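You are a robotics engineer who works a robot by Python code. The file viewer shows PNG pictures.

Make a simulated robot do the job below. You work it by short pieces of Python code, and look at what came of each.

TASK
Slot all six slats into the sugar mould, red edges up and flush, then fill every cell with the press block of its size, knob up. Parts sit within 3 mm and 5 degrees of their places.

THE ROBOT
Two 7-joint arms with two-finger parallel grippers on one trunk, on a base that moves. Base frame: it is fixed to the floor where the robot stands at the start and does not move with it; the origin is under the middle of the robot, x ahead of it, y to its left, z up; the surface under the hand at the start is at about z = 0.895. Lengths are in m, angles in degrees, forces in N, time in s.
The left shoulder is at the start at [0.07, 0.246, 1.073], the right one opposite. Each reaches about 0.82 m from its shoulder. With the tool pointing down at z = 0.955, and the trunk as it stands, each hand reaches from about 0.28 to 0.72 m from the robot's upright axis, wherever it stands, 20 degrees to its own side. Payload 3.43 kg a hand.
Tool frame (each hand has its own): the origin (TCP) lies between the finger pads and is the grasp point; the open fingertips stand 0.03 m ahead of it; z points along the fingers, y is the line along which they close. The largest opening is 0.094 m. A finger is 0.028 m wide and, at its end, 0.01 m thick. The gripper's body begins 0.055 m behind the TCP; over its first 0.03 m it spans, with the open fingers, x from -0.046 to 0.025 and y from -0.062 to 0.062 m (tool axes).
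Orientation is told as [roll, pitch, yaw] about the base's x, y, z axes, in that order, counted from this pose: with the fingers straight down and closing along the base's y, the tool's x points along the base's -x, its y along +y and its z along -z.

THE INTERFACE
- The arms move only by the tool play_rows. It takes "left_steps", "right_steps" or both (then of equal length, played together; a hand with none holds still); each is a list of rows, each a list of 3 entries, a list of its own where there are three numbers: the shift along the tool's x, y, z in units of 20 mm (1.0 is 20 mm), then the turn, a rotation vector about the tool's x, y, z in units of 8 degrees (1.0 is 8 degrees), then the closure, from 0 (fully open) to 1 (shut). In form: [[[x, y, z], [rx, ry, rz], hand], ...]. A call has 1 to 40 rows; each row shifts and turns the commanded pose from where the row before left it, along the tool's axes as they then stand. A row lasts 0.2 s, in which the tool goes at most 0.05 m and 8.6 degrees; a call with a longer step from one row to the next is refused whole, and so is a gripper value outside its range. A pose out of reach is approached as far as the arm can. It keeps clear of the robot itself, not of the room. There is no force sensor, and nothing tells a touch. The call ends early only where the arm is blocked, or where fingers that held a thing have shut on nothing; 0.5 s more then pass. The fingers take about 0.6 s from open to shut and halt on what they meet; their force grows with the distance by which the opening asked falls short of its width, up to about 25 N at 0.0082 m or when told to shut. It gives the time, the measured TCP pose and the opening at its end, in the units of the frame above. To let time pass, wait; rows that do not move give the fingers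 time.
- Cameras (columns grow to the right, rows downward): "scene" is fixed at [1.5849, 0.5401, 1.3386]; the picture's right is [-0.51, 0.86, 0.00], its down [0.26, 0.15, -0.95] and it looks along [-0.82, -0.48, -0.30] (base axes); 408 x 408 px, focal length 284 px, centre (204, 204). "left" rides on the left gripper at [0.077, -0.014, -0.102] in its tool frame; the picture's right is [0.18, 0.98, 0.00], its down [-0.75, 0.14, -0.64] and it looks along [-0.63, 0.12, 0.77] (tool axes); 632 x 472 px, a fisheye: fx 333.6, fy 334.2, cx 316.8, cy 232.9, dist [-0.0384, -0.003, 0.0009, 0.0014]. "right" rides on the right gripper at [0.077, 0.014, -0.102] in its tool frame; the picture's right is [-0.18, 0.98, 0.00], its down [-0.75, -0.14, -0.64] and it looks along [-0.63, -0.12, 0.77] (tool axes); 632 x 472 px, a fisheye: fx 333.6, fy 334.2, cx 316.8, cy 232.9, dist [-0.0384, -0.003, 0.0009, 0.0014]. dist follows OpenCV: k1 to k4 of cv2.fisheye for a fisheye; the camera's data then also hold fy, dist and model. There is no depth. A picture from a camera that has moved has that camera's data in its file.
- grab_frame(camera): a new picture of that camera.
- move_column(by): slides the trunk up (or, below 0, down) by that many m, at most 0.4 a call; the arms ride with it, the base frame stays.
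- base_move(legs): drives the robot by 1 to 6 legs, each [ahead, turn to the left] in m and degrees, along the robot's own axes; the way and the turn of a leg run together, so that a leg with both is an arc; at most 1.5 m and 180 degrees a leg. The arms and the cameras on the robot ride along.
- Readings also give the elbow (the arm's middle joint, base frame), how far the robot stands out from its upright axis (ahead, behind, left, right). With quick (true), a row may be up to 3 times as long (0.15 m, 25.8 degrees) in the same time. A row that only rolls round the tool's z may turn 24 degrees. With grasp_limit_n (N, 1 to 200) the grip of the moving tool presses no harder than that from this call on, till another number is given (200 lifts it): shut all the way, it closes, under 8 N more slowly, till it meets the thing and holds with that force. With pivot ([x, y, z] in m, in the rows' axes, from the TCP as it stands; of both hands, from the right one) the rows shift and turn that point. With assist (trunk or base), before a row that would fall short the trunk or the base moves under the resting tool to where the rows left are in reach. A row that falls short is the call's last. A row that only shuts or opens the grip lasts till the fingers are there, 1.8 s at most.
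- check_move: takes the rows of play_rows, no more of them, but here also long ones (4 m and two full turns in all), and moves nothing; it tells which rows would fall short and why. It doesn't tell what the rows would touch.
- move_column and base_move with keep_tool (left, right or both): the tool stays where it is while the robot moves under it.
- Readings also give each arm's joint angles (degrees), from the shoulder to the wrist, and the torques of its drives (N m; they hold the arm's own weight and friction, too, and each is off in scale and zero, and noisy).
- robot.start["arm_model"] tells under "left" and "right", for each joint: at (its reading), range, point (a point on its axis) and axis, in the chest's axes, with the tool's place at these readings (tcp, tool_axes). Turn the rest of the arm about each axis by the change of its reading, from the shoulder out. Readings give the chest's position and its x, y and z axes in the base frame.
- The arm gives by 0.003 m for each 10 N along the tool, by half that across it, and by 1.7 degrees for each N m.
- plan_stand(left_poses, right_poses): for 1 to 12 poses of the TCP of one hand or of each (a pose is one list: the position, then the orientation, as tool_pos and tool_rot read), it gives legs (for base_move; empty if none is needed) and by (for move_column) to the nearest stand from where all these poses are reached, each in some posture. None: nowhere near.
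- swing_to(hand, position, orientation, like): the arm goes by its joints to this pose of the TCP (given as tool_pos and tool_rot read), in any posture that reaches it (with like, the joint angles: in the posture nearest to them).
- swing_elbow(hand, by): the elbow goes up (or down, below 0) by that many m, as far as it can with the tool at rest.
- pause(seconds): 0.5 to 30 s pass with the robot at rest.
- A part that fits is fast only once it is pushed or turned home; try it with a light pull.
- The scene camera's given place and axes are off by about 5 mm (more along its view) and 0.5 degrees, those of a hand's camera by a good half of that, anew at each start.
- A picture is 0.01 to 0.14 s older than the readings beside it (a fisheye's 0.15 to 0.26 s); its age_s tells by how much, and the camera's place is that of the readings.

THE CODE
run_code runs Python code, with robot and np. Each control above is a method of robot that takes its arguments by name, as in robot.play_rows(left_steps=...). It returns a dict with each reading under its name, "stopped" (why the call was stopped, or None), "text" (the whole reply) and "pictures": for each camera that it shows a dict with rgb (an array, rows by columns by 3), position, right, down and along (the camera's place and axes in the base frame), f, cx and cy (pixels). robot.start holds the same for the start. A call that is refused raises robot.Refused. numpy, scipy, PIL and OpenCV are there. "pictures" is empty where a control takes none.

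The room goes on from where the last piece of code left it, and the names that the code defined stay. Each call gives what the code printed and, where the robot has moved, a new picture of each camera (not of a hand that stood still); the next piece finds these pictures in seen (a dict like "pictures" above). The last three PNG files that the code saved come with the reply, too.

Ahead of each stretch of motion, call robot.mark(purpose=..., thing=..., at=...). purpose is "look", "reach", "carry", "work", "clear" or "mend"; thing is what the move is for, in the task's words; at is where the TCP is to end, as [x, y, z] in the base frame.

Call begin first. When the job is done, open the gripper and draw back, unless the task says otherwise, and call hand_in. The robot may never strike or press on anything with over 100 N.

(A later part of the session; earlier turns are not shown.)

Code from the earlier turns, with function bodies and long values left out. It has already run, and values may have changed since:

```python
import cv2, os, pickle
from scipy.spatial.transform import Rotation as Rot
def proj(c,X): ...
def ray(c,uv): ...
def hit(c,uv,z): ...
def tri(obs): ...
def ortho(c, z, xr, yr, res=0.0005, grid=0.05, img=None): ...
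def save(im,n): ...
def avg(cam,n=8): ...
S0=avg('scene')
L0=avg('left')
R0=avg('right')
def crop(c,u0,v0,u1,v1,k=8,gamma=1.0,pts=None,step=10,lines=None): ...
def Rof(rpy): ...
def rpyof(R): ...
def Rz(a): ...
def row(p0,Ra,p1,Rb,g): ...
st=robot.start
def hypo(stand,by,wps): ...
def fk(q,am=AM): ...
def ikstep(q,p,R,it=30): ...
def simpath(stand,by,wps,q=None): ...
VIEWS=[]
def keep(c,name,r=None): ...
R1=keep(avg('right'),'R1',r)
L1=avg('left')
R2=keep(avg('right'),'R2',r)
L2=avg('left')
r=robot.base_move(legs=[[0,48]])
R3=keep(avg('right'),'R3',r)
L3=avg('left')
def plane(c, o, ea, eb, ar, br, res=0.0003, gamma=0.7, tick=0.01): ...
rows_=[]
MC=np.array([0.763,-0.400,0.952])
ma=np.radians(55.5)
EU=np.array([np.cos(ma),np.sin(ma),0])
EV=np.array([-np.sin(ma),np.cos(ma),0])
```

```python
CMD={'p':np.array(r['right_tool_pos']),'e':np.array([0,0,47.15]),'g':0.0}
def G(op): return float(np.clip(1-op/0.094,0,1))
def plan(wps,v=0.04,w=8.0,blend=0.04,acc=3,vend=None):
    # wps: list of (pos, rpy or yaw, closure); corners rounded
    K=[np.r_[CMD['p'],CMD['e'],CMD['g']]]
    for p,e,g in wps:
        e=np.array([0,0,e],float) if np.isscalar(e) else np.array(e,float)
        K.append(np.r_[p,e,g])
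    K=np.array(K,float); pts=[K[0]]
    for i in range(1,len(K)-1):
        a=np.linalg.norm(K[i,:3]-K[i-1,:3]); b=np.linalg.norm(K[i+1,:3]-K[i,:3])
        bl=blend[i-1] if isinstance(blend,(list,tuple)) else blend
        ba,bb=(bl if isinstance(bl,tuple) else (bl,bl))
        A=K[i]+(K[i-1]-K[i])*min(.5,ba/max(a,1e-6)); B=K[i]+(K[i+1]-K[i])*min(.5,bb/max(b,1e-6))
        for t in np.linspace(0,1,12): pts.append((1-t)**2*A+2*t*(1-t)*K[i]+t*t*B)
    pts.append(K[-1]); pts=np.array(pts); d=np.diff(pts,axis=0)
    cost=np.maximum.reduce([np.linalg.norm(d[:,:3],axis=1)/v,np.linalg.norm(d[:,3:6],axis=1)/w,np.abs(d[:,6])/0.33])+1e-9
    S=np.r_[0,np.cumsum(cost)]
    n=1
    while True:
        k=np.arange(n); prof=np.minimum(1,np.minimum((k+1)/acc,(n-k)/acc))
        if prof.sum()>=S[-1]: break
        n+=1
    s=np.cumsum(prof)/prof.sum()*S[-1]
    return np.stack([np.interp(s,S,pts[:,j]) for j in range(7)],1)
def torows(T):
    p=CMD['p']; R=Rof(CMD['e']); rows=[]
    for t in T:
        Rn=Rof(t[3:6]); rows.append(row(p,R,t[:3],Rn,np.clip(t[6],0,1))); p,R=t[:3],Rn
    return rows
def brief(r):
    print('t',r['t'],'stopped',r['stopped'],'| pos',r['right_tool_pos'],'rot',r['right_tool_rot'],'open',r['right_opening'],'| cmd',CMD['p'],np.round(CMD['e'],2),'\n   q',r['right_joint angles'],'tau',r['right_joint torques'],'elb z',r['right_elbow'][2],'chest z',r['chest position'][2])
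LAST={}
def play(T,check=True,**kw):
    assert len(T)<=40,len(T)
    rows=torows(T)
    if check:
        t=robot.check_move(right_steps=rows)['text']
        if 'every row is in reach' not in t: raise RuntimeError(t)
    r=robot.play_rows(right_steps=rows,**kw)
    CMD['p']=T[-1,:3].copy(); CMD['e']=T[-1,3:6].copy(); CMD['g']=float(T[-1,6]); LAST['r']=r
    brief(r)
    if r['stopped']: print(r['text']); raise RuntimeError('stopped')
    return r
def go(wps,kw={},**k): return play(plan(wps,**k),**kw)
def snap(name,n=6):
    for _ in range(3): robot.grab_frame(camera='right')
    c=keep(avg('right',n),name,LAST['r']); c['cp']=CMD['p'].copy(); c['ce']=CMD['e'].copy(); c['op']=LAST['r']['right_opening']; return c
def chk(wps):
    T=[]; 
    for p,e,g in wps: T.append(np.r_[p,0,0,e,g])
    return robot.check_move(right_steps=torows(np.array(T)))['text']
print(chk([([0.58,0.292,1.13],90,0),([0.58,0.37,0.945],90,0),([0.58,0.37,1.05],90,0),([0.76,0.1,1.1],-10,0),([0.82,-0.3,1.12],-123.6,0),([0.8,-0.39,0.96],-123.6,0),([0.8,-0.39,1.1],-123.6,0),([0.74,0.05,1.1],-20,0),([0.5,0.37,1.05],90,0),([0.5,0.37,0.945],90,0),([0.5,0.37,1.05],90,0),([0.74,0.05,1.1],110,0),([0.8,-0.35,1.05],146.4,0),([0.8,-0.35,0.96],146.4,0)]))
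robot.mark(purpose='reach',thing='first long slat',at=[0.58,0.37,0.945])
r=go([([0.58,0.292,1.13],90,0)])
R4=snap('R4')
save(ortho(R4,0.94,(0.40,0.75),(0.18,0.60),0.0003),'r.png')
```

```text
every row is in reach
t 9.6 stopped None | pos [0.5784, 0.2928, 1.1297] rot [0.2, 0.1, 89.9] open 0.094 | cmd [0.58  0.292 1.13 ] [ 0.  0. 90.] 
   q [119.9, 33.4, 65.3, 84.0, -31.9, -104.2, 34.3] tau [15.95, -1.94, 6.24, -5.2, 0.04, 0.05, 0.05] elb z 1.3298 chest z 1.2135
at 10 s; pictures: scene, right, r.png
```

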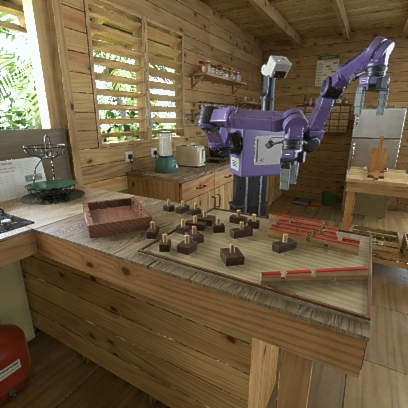

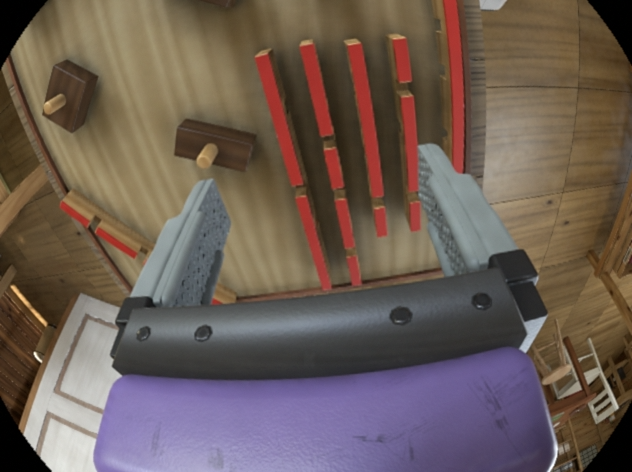

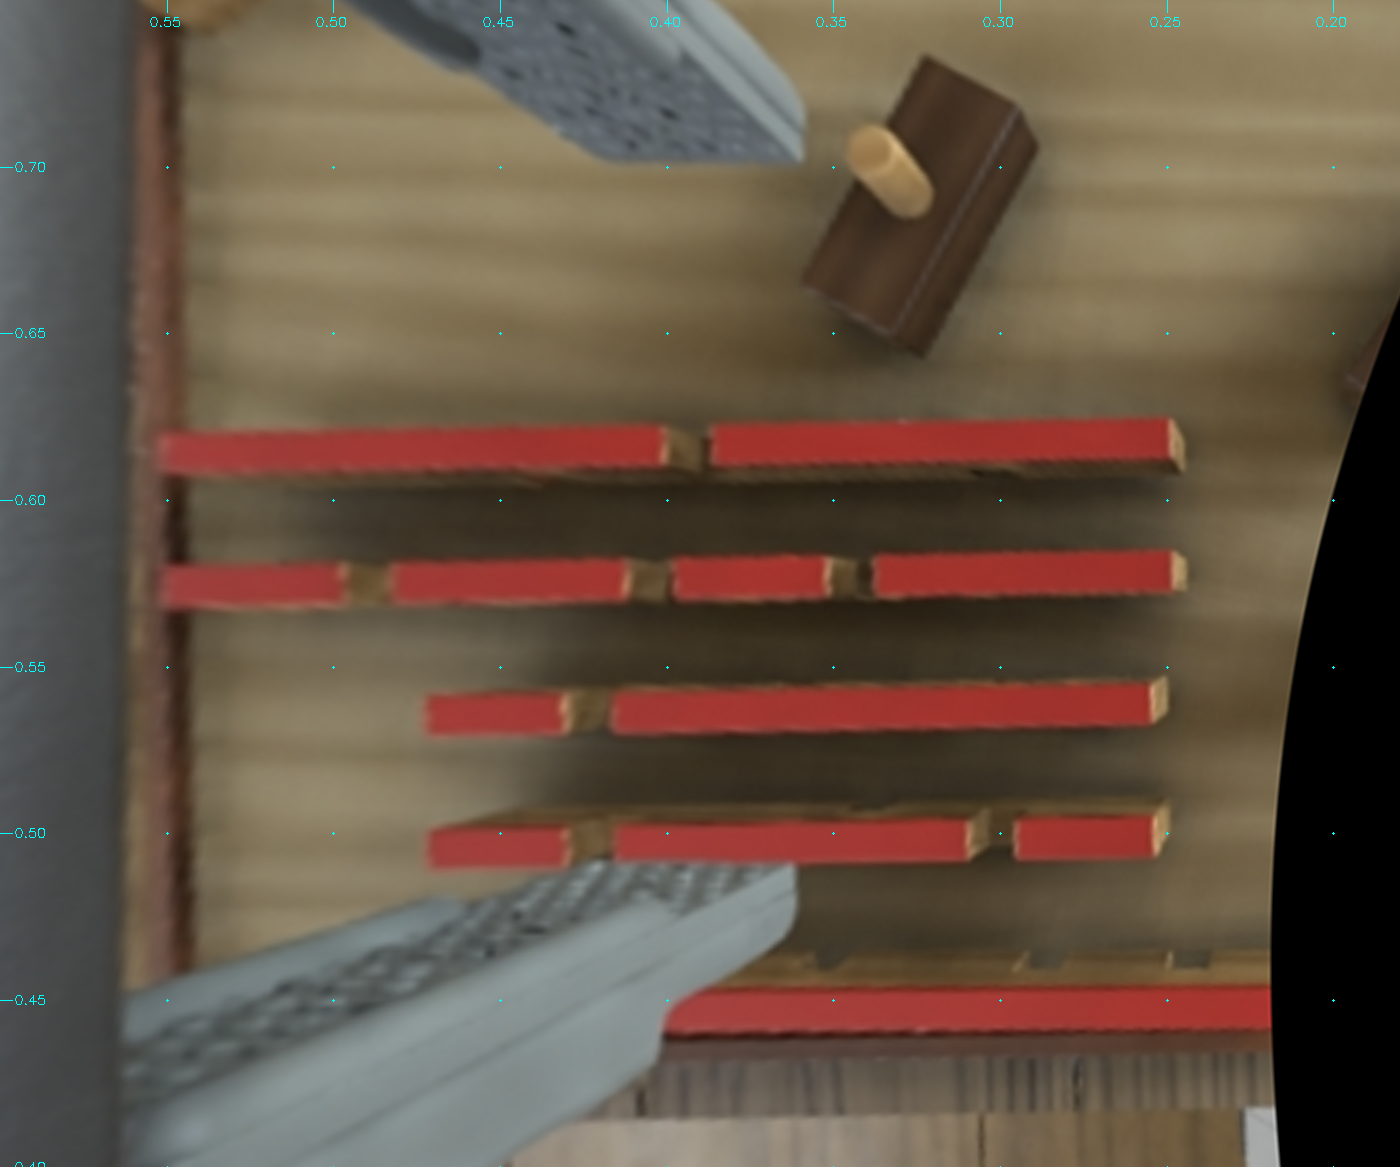

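```python
def camR(c):
    M=np.stack([c['right'],c['down'],c['along']],1); u,_,vt=np.linalg.svd(M); return u@vt
for c in VIEWS:
    print(c['name'],c['tR'].T@(c['position']-c['tp']),Rot.from_matrix(c['tR'].T@camR(c)).as_euler('xyz',degrees=True))
save(crop(R4,110,130,540,320,3,1,step=20),'r.png')
save(crop(R4,240,20,420,160,8,1),'l.png')
```

```text
R0 [ 0.0755  0.0143 -0.1007] [-39.9977   0.0192 100.4318]
R1 [ 0.0768  0.0139 -0.1014] [-39.9369  -0.0906 100.5551]
R2 [ 0.075   0.0149 -0.1011] [-39.9748  -0.114  100.5819]
R3 [ 0.0775  0.0142 -0.1001] [-39.8935   0.1261 100.6596]
R4 [ 0.0783  0.0148 -0.1015] [-39.9221  -0.0465 100.7751]
at 10 s; pictures: r.png, l.png
```

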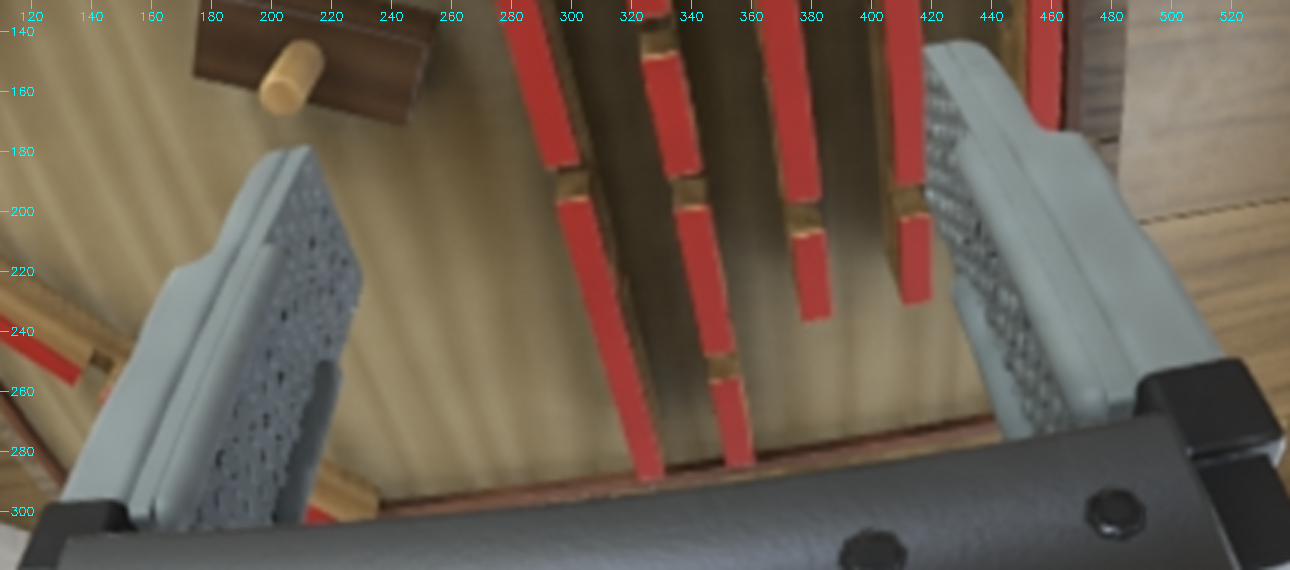

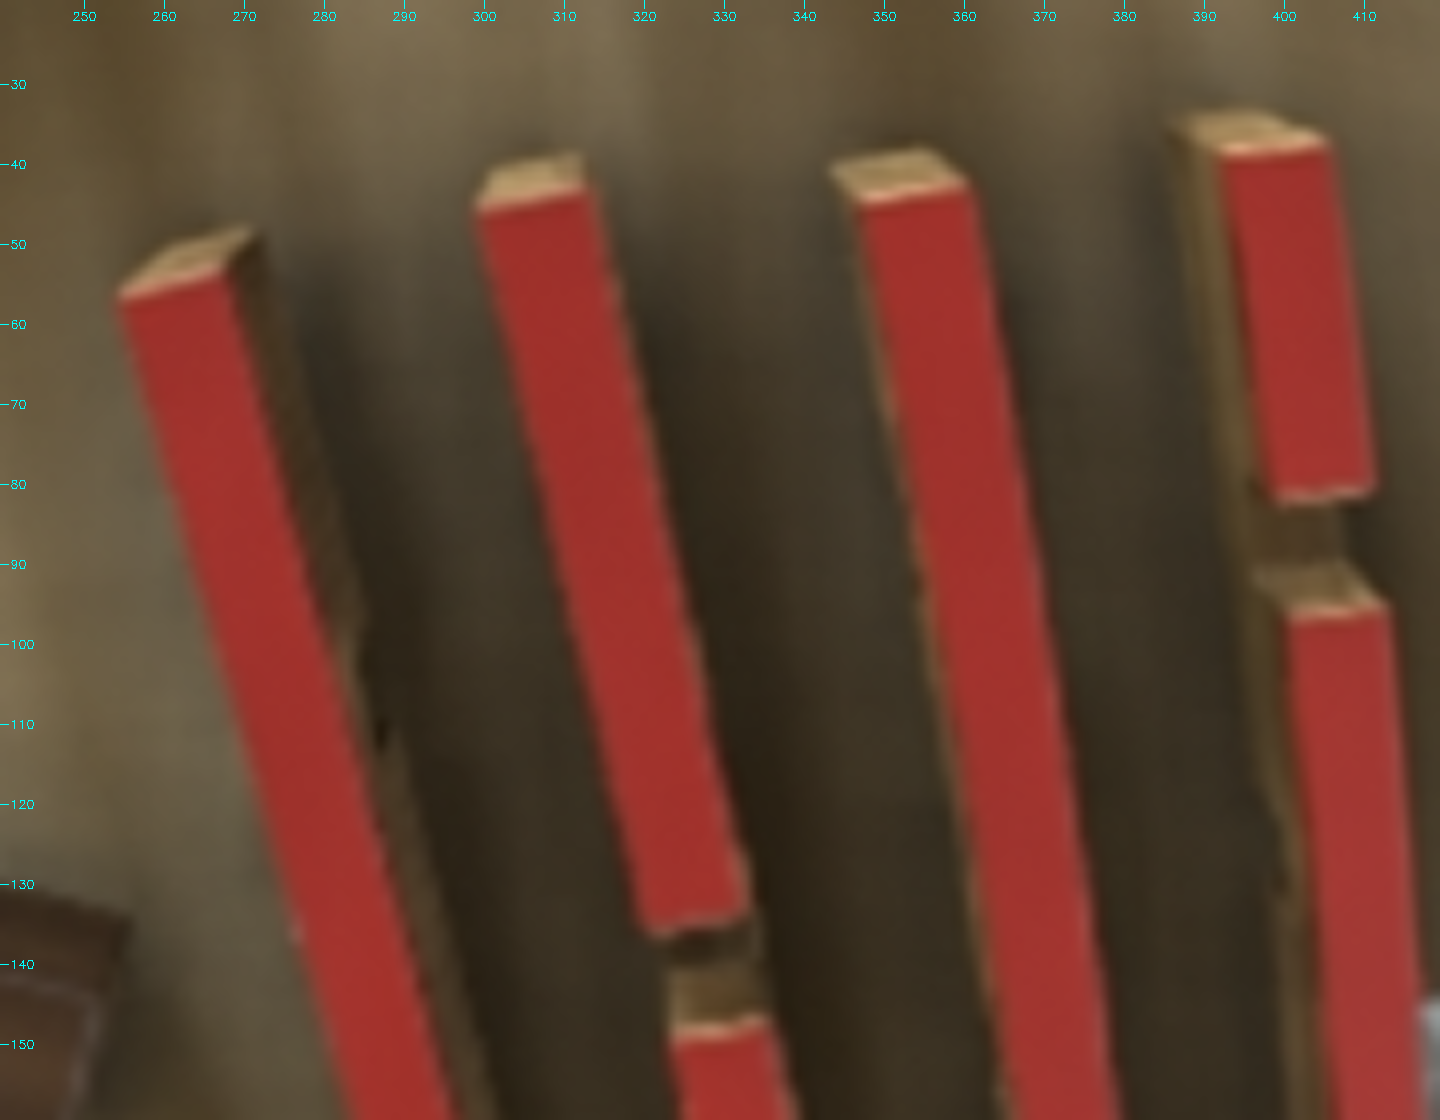

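```python
from scipy.ndimage import map_coordinates, gaussian_filter1d
CP=np.array([0.077,0.014,-0.102]); CR=Rot.from_euler('xyz',[-39.97,0,100.58],degrees=True).as_matrix()
CPL=np.array([0.077,-0.014,-0.102]); CRL=Rot.from_euler('xyz',[-39.97,0,79.42],degrees=True).as_matrix()
def rv(v): return cv2.Rodrigues(np.radians(np.asarray(v,float)))[0]
PAR={}; PRI={}
def addp(n,v,s,mean=None):
    v=np.atleast_1d(np.array(v,float)); PAR[n]=v.copy(); PRI[n]=(v.copy() if mean is None else np.array(mean,float),np.broadcast_to(np.array(s,float),v.shape).copy())
addp('mR',np.zeros(6),[2.5]*3+[.3]*3); addp('mL',np.zeros(6),[2.5]*3+[.3]*3)
V={}
def toolcam(hand='R',P=None):
    P=P or PAR; m=P['m'+hand]; p,R=(CP,CR) if hand=='R' else (CPL,CRL)
    return p+m[:3]/1000, rv(m[3:])@R
def mkcam(c,p,R):
    d=dict(c); d.update(position=p,right=R[:,0],down=R[:,1],along=R[:,2]); return d
def gmask(hand,op):
    c=mkcam(R0,*toolcam(hand)); m=np.ones((472,632),np.uint8)
    for s in (1,-1):
        for box in ([(0.010,0.008,0.033),(0.015,0.012,0.005)],[(0.015,0.018,0.014),(0.016,0.02,-0.045)],[(0.02,0.03,-0.035),(0.02,0.03,-0.07)]):
            pts=np.array([[sx*w,s*(op/2+t),z] for w,th,z in box for sx in (1,-1) for t in (-0.0005,th)])
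            cv2.fillConvexPoly(m,cv2.convexHull(np.round(proj(c,pts)).astype(np.int32)),0)
    poly=np.array([[95,472],[92,420],[112,370],[108,350],[122,306],[240,301],[330,291],[420,278],[500,264],[530,280],[560,420],[560,472]]) if hand=='R' else np.array([[58,472],[75,370],[92,320],[122,260],[220,276],[340,293],[430,302],[515,303],[535,380],[560,472]])
    cv2.fillPoly(m,[poly.astype(np.int32)],0)
    yy,xx=np.mgrid[:472,:632]; m[np.hypot(xx-316,yy-234)>345]=0; m[:2]=0; m[:,:2]=0; m[:,-2:]=0
    return cv2.erode(m,np.ones((7,7),np.uint8))
def addview(c,name,hand='R',op=0.094):
    p,R=(CP,CR) if hand=='R' else (CPL,CRL)
    tR=camR(c)@R.T; tp=c['position']-tR@p
    if 'tp' in c:
        tp=(tp+c['tp'])/2; tR=Rot.from_matrix([tR,c['tR']]).mean().as_matrix()
    V[name]=dict(c=c,hand=hand,tp=tp,tR=tR,mask=gmask(hand,c.get('op',op)),img=c['rgb'].astype(np.float32))
    addp('v'+name,np.zeros(6),[.7]*3+[.07]*3)
def toolpose(n,P=None):
    P=P or PAR; v=V[n]; d=P['v'+n]; return v['tp']+d[:3]/1000, rv(d[3:])@v['tR']
def cam(n,P=None):
    tp,tR=toolpose(n,P); p,R=toolcam(V[n]['hand'],P); return mkcam(V[n]['c'],tp+tR@p,tR@R)
for c in VIEWS: addview(c,c['name'])
for n,c in (('L0',L0),('L1',L1),('L2',L2),('L3',L3)): addview(c,n,'L')
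# geometry in mm
addp('gu',[-89,-5,55],3); addp('gv',[-61,-13,59],3); addp('sl',[303,217],3); addp('sw',[12.5,14.5],2); addp('sz',[939],10)
TOPN={'A':[],'B':[0,2],'C':[0],'D':[0,1,2],'E':[1],'F':[0,1]}
for n,v in dict(A=(449,303,90),B=(498,361,91),C=(538,361,-89),D=(577,398,-89),E=(616,398,91),F=(857,455,127.5)).items(): addp('s'+n,v,[20,20,5])
addp('mo',[775,-404,56.4,952],[20,20,5,10]); addp('md',[288,202,19,8,14],3)
def slat_local(n,P):
    lg=n in 'DEF'; L=P['sl'][0 if lg else 1]; g=P['gu' if lg else 'gv']; w,nw=P['sw']; w=w/2
    xs=[-L/2]+[g[i]+s*nw/2 for i in TOPN[n] for s in (-1,1)]+[L/2]; E=[]
    for a,b in zip(xs[::2],xs[1::2]):
        q=[(a,-w,0),(b,-w,0),(b,w,0),(a,w,0)]; E+=[(q[i],q[(i+1)%4]) for i in range(4)]
    return np.array(E)/1000
def Rz(a):
    a=np.radians(a); c,s=np.cos(a),np.sin(a); return np.array([[c,-s,0],[s,c,0],[0,0,1.]])
def mould_local(P):
    a,b,t,d,w=P['md']; a/=2; b/=2; w/=2
    q=[(-a-t,-b-t),(a+t,-b-t),(a+t,b+t),(-a-t,b+t)]; E=[(q[i],q[(i+1)%4]) for i in range(4)]
    q=[(-a,-b)]
    for u in P['gu']: q+=[(u-w,-b),(u-w,-b-d),(u+w,-b-d),(u+w,-b)]
    q+=[(a,-b)]
    for v in P['gv']: q+=[(a,v-w),(a+d,v-w),(a+d,v+w),(a,v+w)]
    q+=[(a,b)]
    for u in P['gu'][::-1]: q+=[(u+w,b),(u+w,b+d),(u-w,b+d),(u-w,b)]
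    q+=[(-a,b)]
    for v in P['gv'][::-1]: q+=[(-a,v+w),(-a-d,v+w),(-a-d,v-w),(-a,v-w)]
    E+=[(q[i],q[(i+1)%len(q)]) for i in range(len(q))]
    E=np.array(E); return np.concatenate([E,np.zeros(E.shape[:2]+(1,))],2)/1000
def m2w(X,P=None):
    P=P or PAR; m=P['mo']; return np.asarray(X)@Rz(m[2]).T+np.array([m[0],m[1],m[3]])/1000
def w2m(X,P=None):
    P=P or PAR; m=P['mo']; return (np.asarray(X)-np.array([m[0],m[1],m[3]])/1000)@Rz(m[2])
OBJ={}
for n in 'ABCDEF':
    OBJ['s'+n]=(lambda P,vn,n=n: slat_local(n,P)@Rz(P['s'+n][2]).T+np.r_[P['s'+n][:2],P['sz']]/1000,'red',['s'+n,'sz','sl','sw','gu','gv'])
OBJ['mo']=(lambda P,vn: m2w(mould_local(P),P),'any',['mo','md','gu','gv'])
MEAS={}
def measure(vn,on,rad=4,thr=None,sp=4,only=None,occ=None):
    c=cam(vn); v=V[vn]; fn,kind,_=OBJ[on]; E=fn(PAR,vn); out=[]
    thr=thr or (12 if kind=='red' else 7); ss=np.arange(-rad-1,rad+1.01,0.25)
    for i,(A,B) in enumerate(E):
        if only is not None and i not in only: continue
        Lp=np.linalg.norm(proj(c,A)-proj(c,B))
        if Lp<4: continue
        k=max(1,int(min(Lp-4,600)/sp)); mg=min(.5,3.5/Lp); ts=np.linspace(mg,1-mg,k) if k>1 else np.array([.5])
        X=A+ts[:,None]*(B-A); uv=proj(c,X); tg=proj(c,X+(B-A)*1e-3)-uv; tg/=np.linalg.norm(tg,axis=1)[:,None]
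        nr=np.stack([-tg[:,1],tg[:,0]],1)
        o=proj(c,X+np.cross(B-A,[0,0,1])*1e-3)-uv; nr*=np.where((nr*o).sum(1)<0,-1,1)[:,None]
        for t,p,n_,g in zip(ts,uv,nr,tg):
            if not(3<p[0]<628 and 3<p[1]<468) or not v['mask'][int(p[1]+.5),int(p[0]+.5)]: continue
            if occ is not None and occ[int(p[1]+.5),int(p[0]+.5)]: continue
            q=p+ss[:,None,None]*n_+np.array([-1.5,-.5,.5,1.5])[None,:,None]*g
            pr=cv2.remap(v['img'],q[...,0].astype(np.float32),q[...,1].astype(np.float32),cv2.INTER_LINEAR).mean(1)
            d=gaussian_filter1d(pr,2.5,axis=0,order=1,mode='nearest')*4
            gm=-(d[:,0]-1.15*d[:,1]) if kind=='red' else np.linalg.norm(d,axis=1)
            pk=[j for j in range(3,len(ss)-3) if gm[j]>=gm[j-1] and gm[j]>gm[j+1] and gm[j]>thr]
            if not pk: continue
            j=max(pk,key=lambda j:gm[j]*np.exp(-.5*(ss[j]/rad)**2))
            s=ss[j]+0.25*0.5*(gm[j-1]-gm[j+1])/(gm[j-1]-2*gm[j]+gm[j+1])
            out.append([i,t,*(p+s*n_),*n_,min(1,(3/k)**.35)*(1 if kind=='red' else 0.7)])
    if out: MEAS[vn,on]=np.array(out)
    else: MEAS.pop((vn,on),None)
    return len(out)
def resid(key,P,w=True):
    vn,on=key; M=MEAS[key]; E=OBJ[on][0](P,vn)[M[:,0].astype(int)]
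    X=E[:,0]+M[:,1:2]*(E[:,1]-E[:,0]); e=((proj(cam(vn,P),X)-M[:,2:4])*M[:,4:6]).sum(1)
    return e*M[:,6]/0.3 if w else e
SD={}
def solve(names=None,keys=None,it=4):
    keys=list(MEAS) if keys is None else [k for k in keys if k in MEAS]; names=list(PAR) if names is None else names
    off={}; n=0
    for a in names: off[a]=n; n+=len(PAR[a])
    for _ in range(it):
        H=np.zeros((n,n)); g=np.zeros(n)
        for a in names:
            s=np.arange(off[a],off[a]+len(PAR[a])); H[s,s]+=1/PRI[a][1]**2; g[s]+=(PAR[a]-PRI[a][0])/PRI[a][1]**2
        for k in keys:
            dep=[a for a in OBJ[k[1]][2]+['v'+k[0],'m'+V[k[0]]['hand']] if a in off]
            if not dep: continue
            e=resid(k,PAR); J=[]; ix=[]
            for a in dep:
                for j in range(len(PAR[a])):
                    PAR[a][j]+=1e-3; J.append((resid(k,PAR)-e)/1e-3); PAR[a][j]-=1e-3; ix.append(off[a]+j)
            J=np.array(J).T; sc=max(1.2,1.5*np.median(np.abs(e))); w=1/(1+(e/sc)**2)
            H[np.ix_(ix,ix)]+=J.T@(J*w[:,None]); g[ix]+=J.T@(w*e)
        d=-np.linalg.solve(H,g)
        for a in names: PAR[a]+=d[off[a]:off[a]+len(PAR[a])]
    C=np.sqrt(np.diag(np.linalg.inv(H)))
    for a in names: SD[a]=C[off[a]:off[a]+len(PAR[a])]
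def show(*ns):
    for a in ns: print(a,np.round(PAR[a],2),'+-',np.round(SD.get(a,0),2))
def stats(vn):
    print(vn,{k[1]:(len(MEAS[k]),round(float(np.median(np.abs(resid(k,PAR,False)))),2)) for k in MEAS if k[0]==vn})
for rad in (6,5,3,2):
    for vn in V:
        for n in 'ABCDEF': measure(vn,'s'+n,rad)
    solve()
for rad in (4,3,2,2):
    for vn in ('L0','L1','L2','R1','R2','R3'): measure(vn,'mo',rad)
    solve()
show(*PAR)
for vn in V: stats(vn)
save(crop(cam('R2'),155,140,350,300,7,0.7,lines=OBJ['mo'][0](PAR,0)),'r.png')
save(crop(cam('L2'),0,45,130,210,7,0.7,lines=OBJ['mo'][0](PAR,0)),'l.png')
```

```text
mR [ 2.15  1.21 -1.31  0.11  0.37 -0.23] +- [0.95 0.88 1.75 0.05 0.06 0.14]
mL [-0.77  0.48  1.11 -0.18  0.38 -0.26] +- [0.93 0.91 1.75 0.05 0.07 0.14]
vR0 [ 0.35 -0.25 -0.54 -0.07 -0.01  0.  ] +- [0.54 0.57 0.59 0.06 0.06 0.06]
vR1 [ 0.58  0.23 -0.69 -0.06 -0.03  0.08] +- [0.52 0.53 0.49 0.04 0.05 0.04]
vR2 [-0.79  0.12  0.82  0.02 -0.01  0.04] +- [0.51 0.53 0.48 0.05 0.05 0.04]
vR3 [-0.    0.6  -0.33 -0.01  0.03  0.02] +- [0.5  0.51 0.5  0.05 0.05 0.04]
vR4 [ 0.41 -0.75  0.84 -0.04  0.08 -0.13] +- [0.61 0.61 0.52 0.06 0.05 0.04]
vL0 [ 0.1  -0.51 -0.69  0.02 -0.02  0.02] +- [0.46 0.43 0.47 0.04 0.05 0.04]
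vL1 [ 0.46  0.02 -0.83  0.01  0.02 -0.06] +- [0.46 0.45 0.44 0.04 0.05 0.04]
vL2 [-0.83 -0.13  0.98 -0.01  0.03  0.02] +- [0.47 0.47 0.44 0.04 0.05 0.04]
vL3 [-0.26  0.69  0.45 -0.   -0.    0.03] +- [0.55 0.58 0.59 0.06 0.05 0.05]
gu [-89.85  -5.98  53.86] +- [0.28 0.13 0.21]
gv [-59.99 -13.    59.98] +- [0.19 3.   0.24]
sl [300.37 216.44] +- [0.71 0.51]
sw [12.74 15.33] +- [0.05 0.1 ]
sz [941.83] +- [1.97]
sA [446.65 301.4   90.3 ] +- [0.87 0.9  0.15]
sB [496.46 358.24  91.11] +- [1.02 1.03 0.14]
sC [536.31 358.97 -88.88] +- [1.08 1.09 0.15]
sD [575.53 394.67 -88.89] +- [1.19 1.19 0.14]
sE [615.21 395.45  91.11] +- [1.26 1.27 0.14]
sF [850.07 452.51 126.96] +- [1.81 1.78 0.17]
mo [ 776.57 -403.91   56.89  946.29] +- [1.86 1.94 0.16 2.1 ]
md [287.7  203.32  20.66   8.32  13.27] +- [0.8  0.63 0.21 0.27 1.47]
R0 {'sA': (20, 0.11), 'sB': (11, 0.17), 'sC': (15, 0.23), 'sD': (17, 0.29), 'sE': (20, 0.21), 'sF': (10, 0.68)}
R1 {'sA': (36, 0.06), 'sB': (24, 0.11), 'sC': (28, 0.14), 'sD': (31, 0.15), 'sE': (35, 0.09), 'sF': (20, 0.54), 'mo': (66, 0.17)}
R2 {'sA': (36, 0.09), 'sB': (25, 0.06), 'sC': (28, 0.06), 'sD': (29, 0.11), 'sE': (35, 0.03), 'sF': (24, 0.48), 'mo': (119, 0.15)}
R3 {'sA': (61, 0.11), 'sB': (30, 0.05), 'sC': (42, 0.04), 'sD': (48, 0.09), 'sE': (66, 0.06), 'sF': (48, 0.26), 'mo': (59, 0.07)}
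R4 {'sA': (66, 0.18), 'sB': (69, 0.11), 'sC': (91, 0.14), 'sD': (106, 0.19), 'sE': (115, 0.24), 'sF': (35, 0.57)}
L0 {'sA': (84, 0.18), 'sB': (62, 0.08), 'sC': (66, 0.06), 'sD': (76, 0.05), 'sE': (84, 0.06), 'sF': (9, 0.43), 'mo': (49, 0.24)}
L1 {'sA': (66, 0.08), 'sB': (51, 0.04), 'sC': (56, 0.05), 'sD': (63, 0.05), 'sE': (72, 0.06), 'sF': (24, 0.25), 'mo': (102, 0.12)}
L2 {'sA': (11, 0.04), 'sB': (52, 0.08), 'sC': (56, 0.08), 'sD': (64, 0.04), 'sE': (73, 0.08), 'sF': (31, 0.21), 'mo': (103, 0.08)}
L3 {'sA': (35, 0.13), 'sB': (44, 0.19), 'sC': (48, 0.21), 'sD': (49, 0.23), 'sE': (49, 0.16), 'sF': (26, 0.26)}
at 10 s; pictures: r.png, l.png
```

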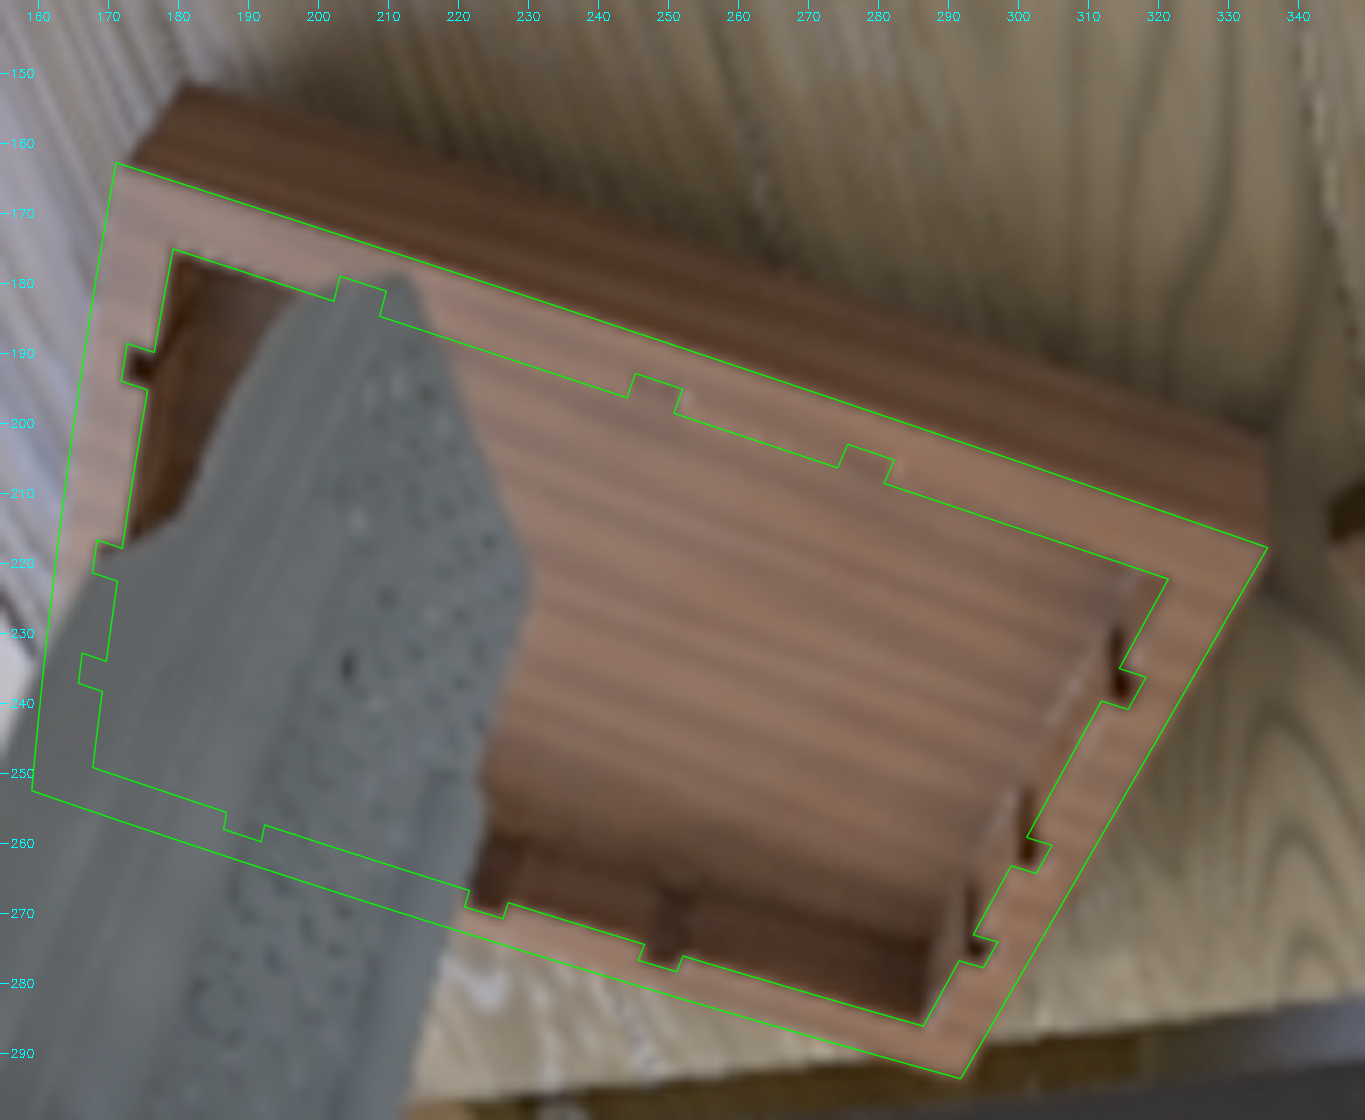

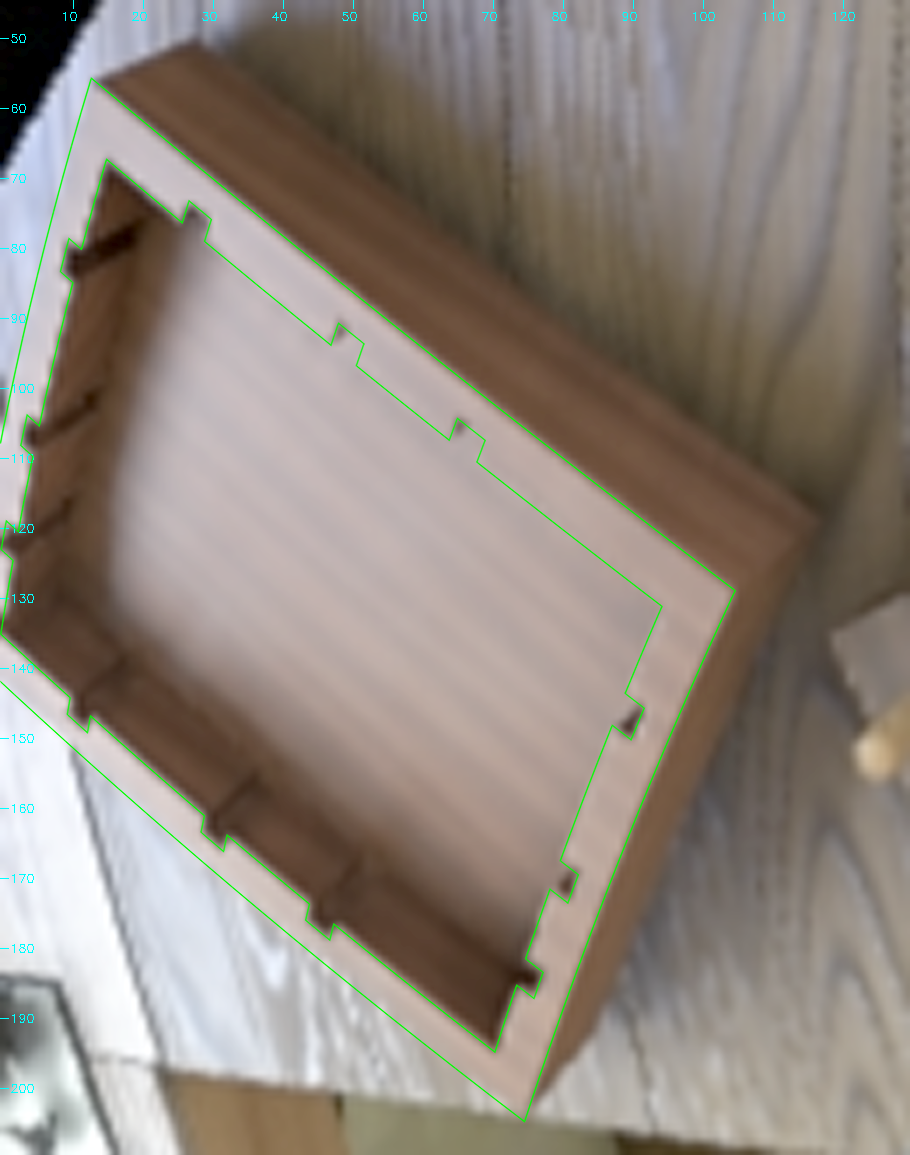

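```python
addp('rh',[1.5],1.5)
def slat_world(n,P,vn,p,R):
    E=slat_local(n,P)
    if vn in V:
        cy=(R.T@(cam(vn,P)['position']-p))[1]; w=P['sw'][0]/2000
        if cy<-w: E[0::4,:,2]-=P['rh'][0]/1000
        if cy>w: E[2::4,:,2]-=P['rh'][0]/1000
    return E@R.T+p
for n in 'ABCDEF':
    OBJ['s'+n]=(lambda P,vn,n=n: slat_world(n,P,vn,np.r_[P['s'+n][:2],P['sz']]/1000,Rz(P['s'+n][2])),'red',['s'+n,'sz','sl','sw','gu','gv','rh'])
for rad in (2,2):
    for vn in V:
        for n in 'ABCDEF': measure(vn,'s'+n,rad)
    solve()
show('mR','mL','rh','sw','sl','gu','gv','sz','sD','mo','md','vR4')
for vn in V: stats(vn)
ct=mkcam(R4,*toolcam())
for uv,y in (([211.8,178.3],-.047),([417.5,144.7],.047),([230,219],-.047)):
    d=ray(ct,uv); print(ct['position']+d*(y-ct['position'][1])/d[1])
save(np.hstack([plane(ct,[0,y,0],[1,0,0],[0,0,-1],(-0.03,0.03),(-0.04,0.05),0.0001) for y in (-.047,.047)]),'r.png')
print(toolpose('R4')[0],rpyof(toolpose('R4')[1]))
```

```text
mR [ 2.96  1.4  -1.35  0.12  0.32 -0.19] +- [0.95 0.87 1.75 0.05 0.06 0.14]
mL [ 0.19  0.27  1.22 -0.17  0.29 -0.21] +- [0.93 0.91 1.75 0.05 0.07 0.14]
rh [2.45] +- [0.15]
sw [12.11 15.3 ] +- [0.06 0.11]
sl [299.92 216.08] +- [0.71 0.51]
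gu [-89.73  -5.94  53.8 ] +- [0.28 0.14 0.21]
gv [-59.91 -13.01  59.86] +- [0.18 3.   0.23]
sz [942.59] +- [1.97]
sD [575.84 393.92 -88.95] +- [1.19 1.19 0.14]
mo [ 775.77 -404.1    56.82  947.08] +- [1.86 1.94 0.16 2.1 ]
md [287.43 203.46  20.66   8.34  13.52] +- [0.8  0.63 0.21 0.27 1.47]
vR4 [ 0.68 -0.66  0.72 -0.03  0.09 -0.14] +- [0.61 0.61 0.52 0.06 0.05 0.04]
R0 {'sA': (21, 0.12), 'sB': (11, 0.04), 'sC': (15, 0.06), 'sD': (17, 0.04), 'sE': (20, 0.11), 'sF': (10, 0.29)}
R1 {'sA': (36, 0.06), 'sB': (24, 0.07), 'sC': (28, 0.04), 'sD': (31, 0.05), 'sE': (35, 0.07), 'sF': (20, 0.23), 'mo': (66, 0.17)}
R2 {'sA': (36, 0.05), 'sB': (25, 0.06), 'sC': (28, 0.04), 'sD': (29, 0.05), 'sE': (35, 0.08), 'sF': (24, 0.19), 'mo': (119, 0.15)}
R3 {'sA': (61, 0.06), 'sB': (30, 0.07), 'sC': (42, 0.04), 'sD': (48, 0.07), 'sE': (66, 0.13), 'sF': (46, 0.07), 'mo': (59, 0.07)}
R4 {'sA': (66, 0.08), 'sB': (69, 0.09), 'sC': (91, 0.09), 'sD': (103, 0.07), 'sE': (112, 0.16), 'sF': (35, 0.09)}
L0 {'sA': (84, 0.06), 'sB': (62, 0.06), 'sC': (66, 0.07), 'sD': (76, 0.05), 'sE': (84, 0.15), 'sF': (8, 0.06), 'mo': (49, 0.21)}
L1 {'sA': (66, 0.08), 'sB': (50, 0.07), 'sC': (56, 0.07), 'sD': (63, 0.05), 'sE': (72, 0.09), 'sF': (24, 0.04), 'mo': (102, 0.13)}
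L2 {'sA': (11, 0.14), 'sB': (52, 0.08), 'sC': (56, 0.09), 'sD': (64, 0.07), 'sE': (72, 0.05), 'sF': (31, 0.08), 'mo': (103, 0.09)}
L3 {'sA': (35, 0.07), 'sB': (44, 0.09), 'sC': (48, 0.07), 'sD': (49, 0.07), 'sE': (50, 0.1), 'sF': (26, 0.06)}
[ 0.0147 -0.047   0.0274]
[0.0169 0.047  0.0233]
[-0.0112 -0.047   0.0293]
[0.5788 0.2914 1.1301] [ 0.2744  0.1572 89.6637]
at 10 s; pictures: r.png
```

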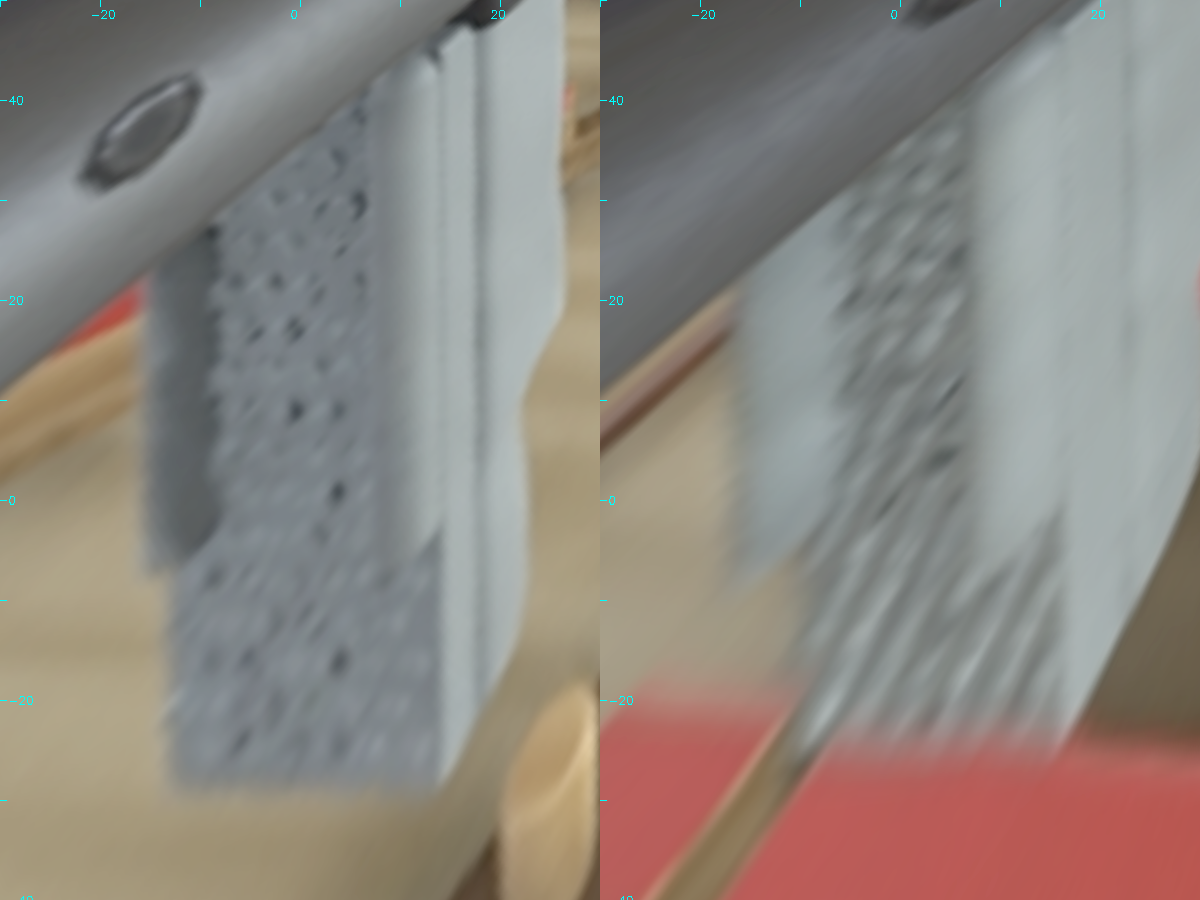

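```python
r=go([([0.577,0.377,1.02],91.2,G(0.028)),([0.577,0.377,0.950],91.2,G(0.028))],v=0.03,blend=0.03)
def look(name,objs,rads=(6,3,2),full=True):
    c=snap(name); addview(c,name)
    for rad in rads:
        for o in objs: measure(name,o,rad)
        solve(['v'+name,'mR'] if not full else None,None,it=2)
    stats(name); p,R=toolpose(name); print('tool',p,rpyof(R),'minus cmd',(p-CMD['p'])*1000); return c
R5=look('R5',['sB','sC','sD','sE','sA','sF'],(8,5,3,2))
show('mR','vR5','sD','sz','sw','rh')
def intool(vn,p,R):
    tp,tR=toolpose(vn); return tR.T@(p-tp)*1000, tR.T@R
p_,R_=intool('R5',np.r_[PAR['sD'][:2],PAR['sz']]/1000,Rz(PAR['sD'][2])); print(p_,R_)
save(crop(cam('R5'),100,0,560,320,3,1,step=20,lines=np.concatenate([OBJ[o][0](PAR,'R5') for o in ('sB','sC','sD','sE')])),'r.png')
```

```text
t 11.9 stopped None | pos [0.5761, 0.3774, 0.9506] rot [0.1, 0.0, 91.3] open 0.029 | cmd [0.577 0.377 0.95 ] [ 0.   0.  91.2] 
   q [96.3, 15.8, 64.4, 61.0, -47.4, -86.2, 22.0] tau [18.54, -0.33, 4.91, -4.05, 0.01, 0.07, 0.03] elb z 1.2353 chest z 1.214
R5 {'sB': (115, 0.08), 'sC': (91, 0.17), 'sD': (118, 0.11), 'sE': (78, 0.05), 'sA': (102, 0.13), 'sF': (52, 0.11)}
tool [0.5765 0.377  0.9509] [ 0.0542  0.0944 91.4103] minus cmd [-0.5493  0.0031  0.8877]
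mR [ 2.86  0.92 -1.48  0.12  0.36 -0.23] +- [0.91 0.75 1.74 0.04 0.05 0.14]
vR5 [ 0.64 -0.01  0.51 -0.04 -0.02  0.09] +- [0.47 0.48 0.52 0.05 0.04 0.04]
sD [575.84 394.04 -88.94] +- [0.96 1.05 0.14]
sz [942.17] +- [1.85]
sw [12.   15.05] +- [0.04 0.06]
rh [2.85] +- [0.09]
[-17.0583   0.1829   8.6889] [[ 1.      0.0061  0.0016]
 [ 0.0061 -1.      0.0009]
 [ 0.0017 -0.0009 -1.    ]]
at 12 s; pictures: scene, right, r.png
```

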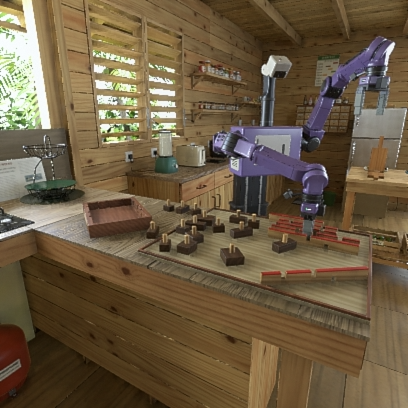

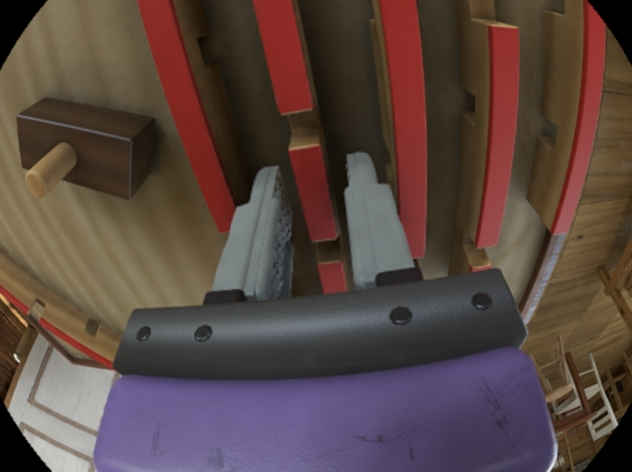

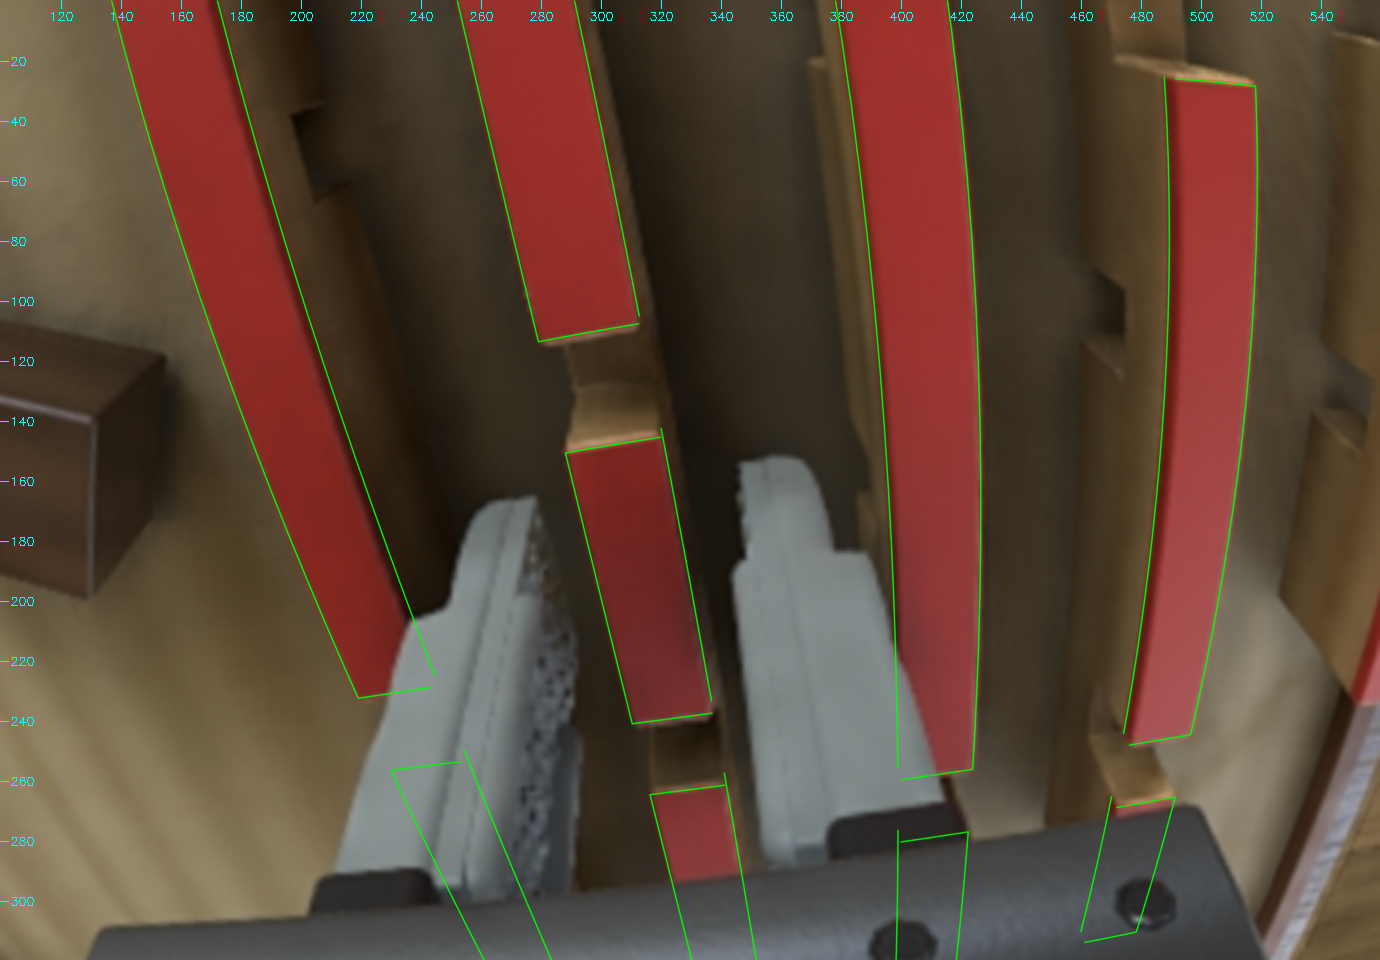

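```python
def sframe(n): return np.r_[PAR['s'+n][:2],PAR['sz']]/1000,Rz(PAR['s'+n][2])
ims=[]
for n in 'ABEF':
    p,R=sframe(n); s=np.sign((R.T@(cam('R5')['position']-p))[1])
    ims.append(plane(cam('R5'),p+R[:,1]*s*0.006,R[:,0],[0,0,1],(-0.11,0.04),(-0.04,0.005),0.00012,0.55))
save(np.vstack(ims),'l.png')
r=play(np.array([np.r_[CMD['p'],CMD['e'],1.0]]))
R6=look('R6',['sB','sC','sE','sA','sF'],(5,3,2))
```

```text
t 12.5 stopped None | pos [0.5761, 0.3774, 0.9504] rot [0.1, 0.0, 91.3] open 0.0111 | cmd [0.577 0.377 0.95 ] [ 0.   0.  91.2] 
   q [96.3, 15.8, 64.4, 61.0, -47.5, -86.1, 21.9] tau [18.73, -1.11, 5.22, -4.21, 0.1, -0.01, 0.16] elb z 1.2353 chest z 1.214
R6 {'sB': (116, 0.06), 'sC': (109, 0.19), 'sE': (83, 0.06), 'sA': (101, 0.14), 'sF': (53, 0.08)}
tool [0.5763 0.3771 0.9498] [ 0.0489  0.0105 91.3585] minus cmd [-0.7493  0.0814 -0.1778]
at 13 s; pictures: scene, right, l.png
```

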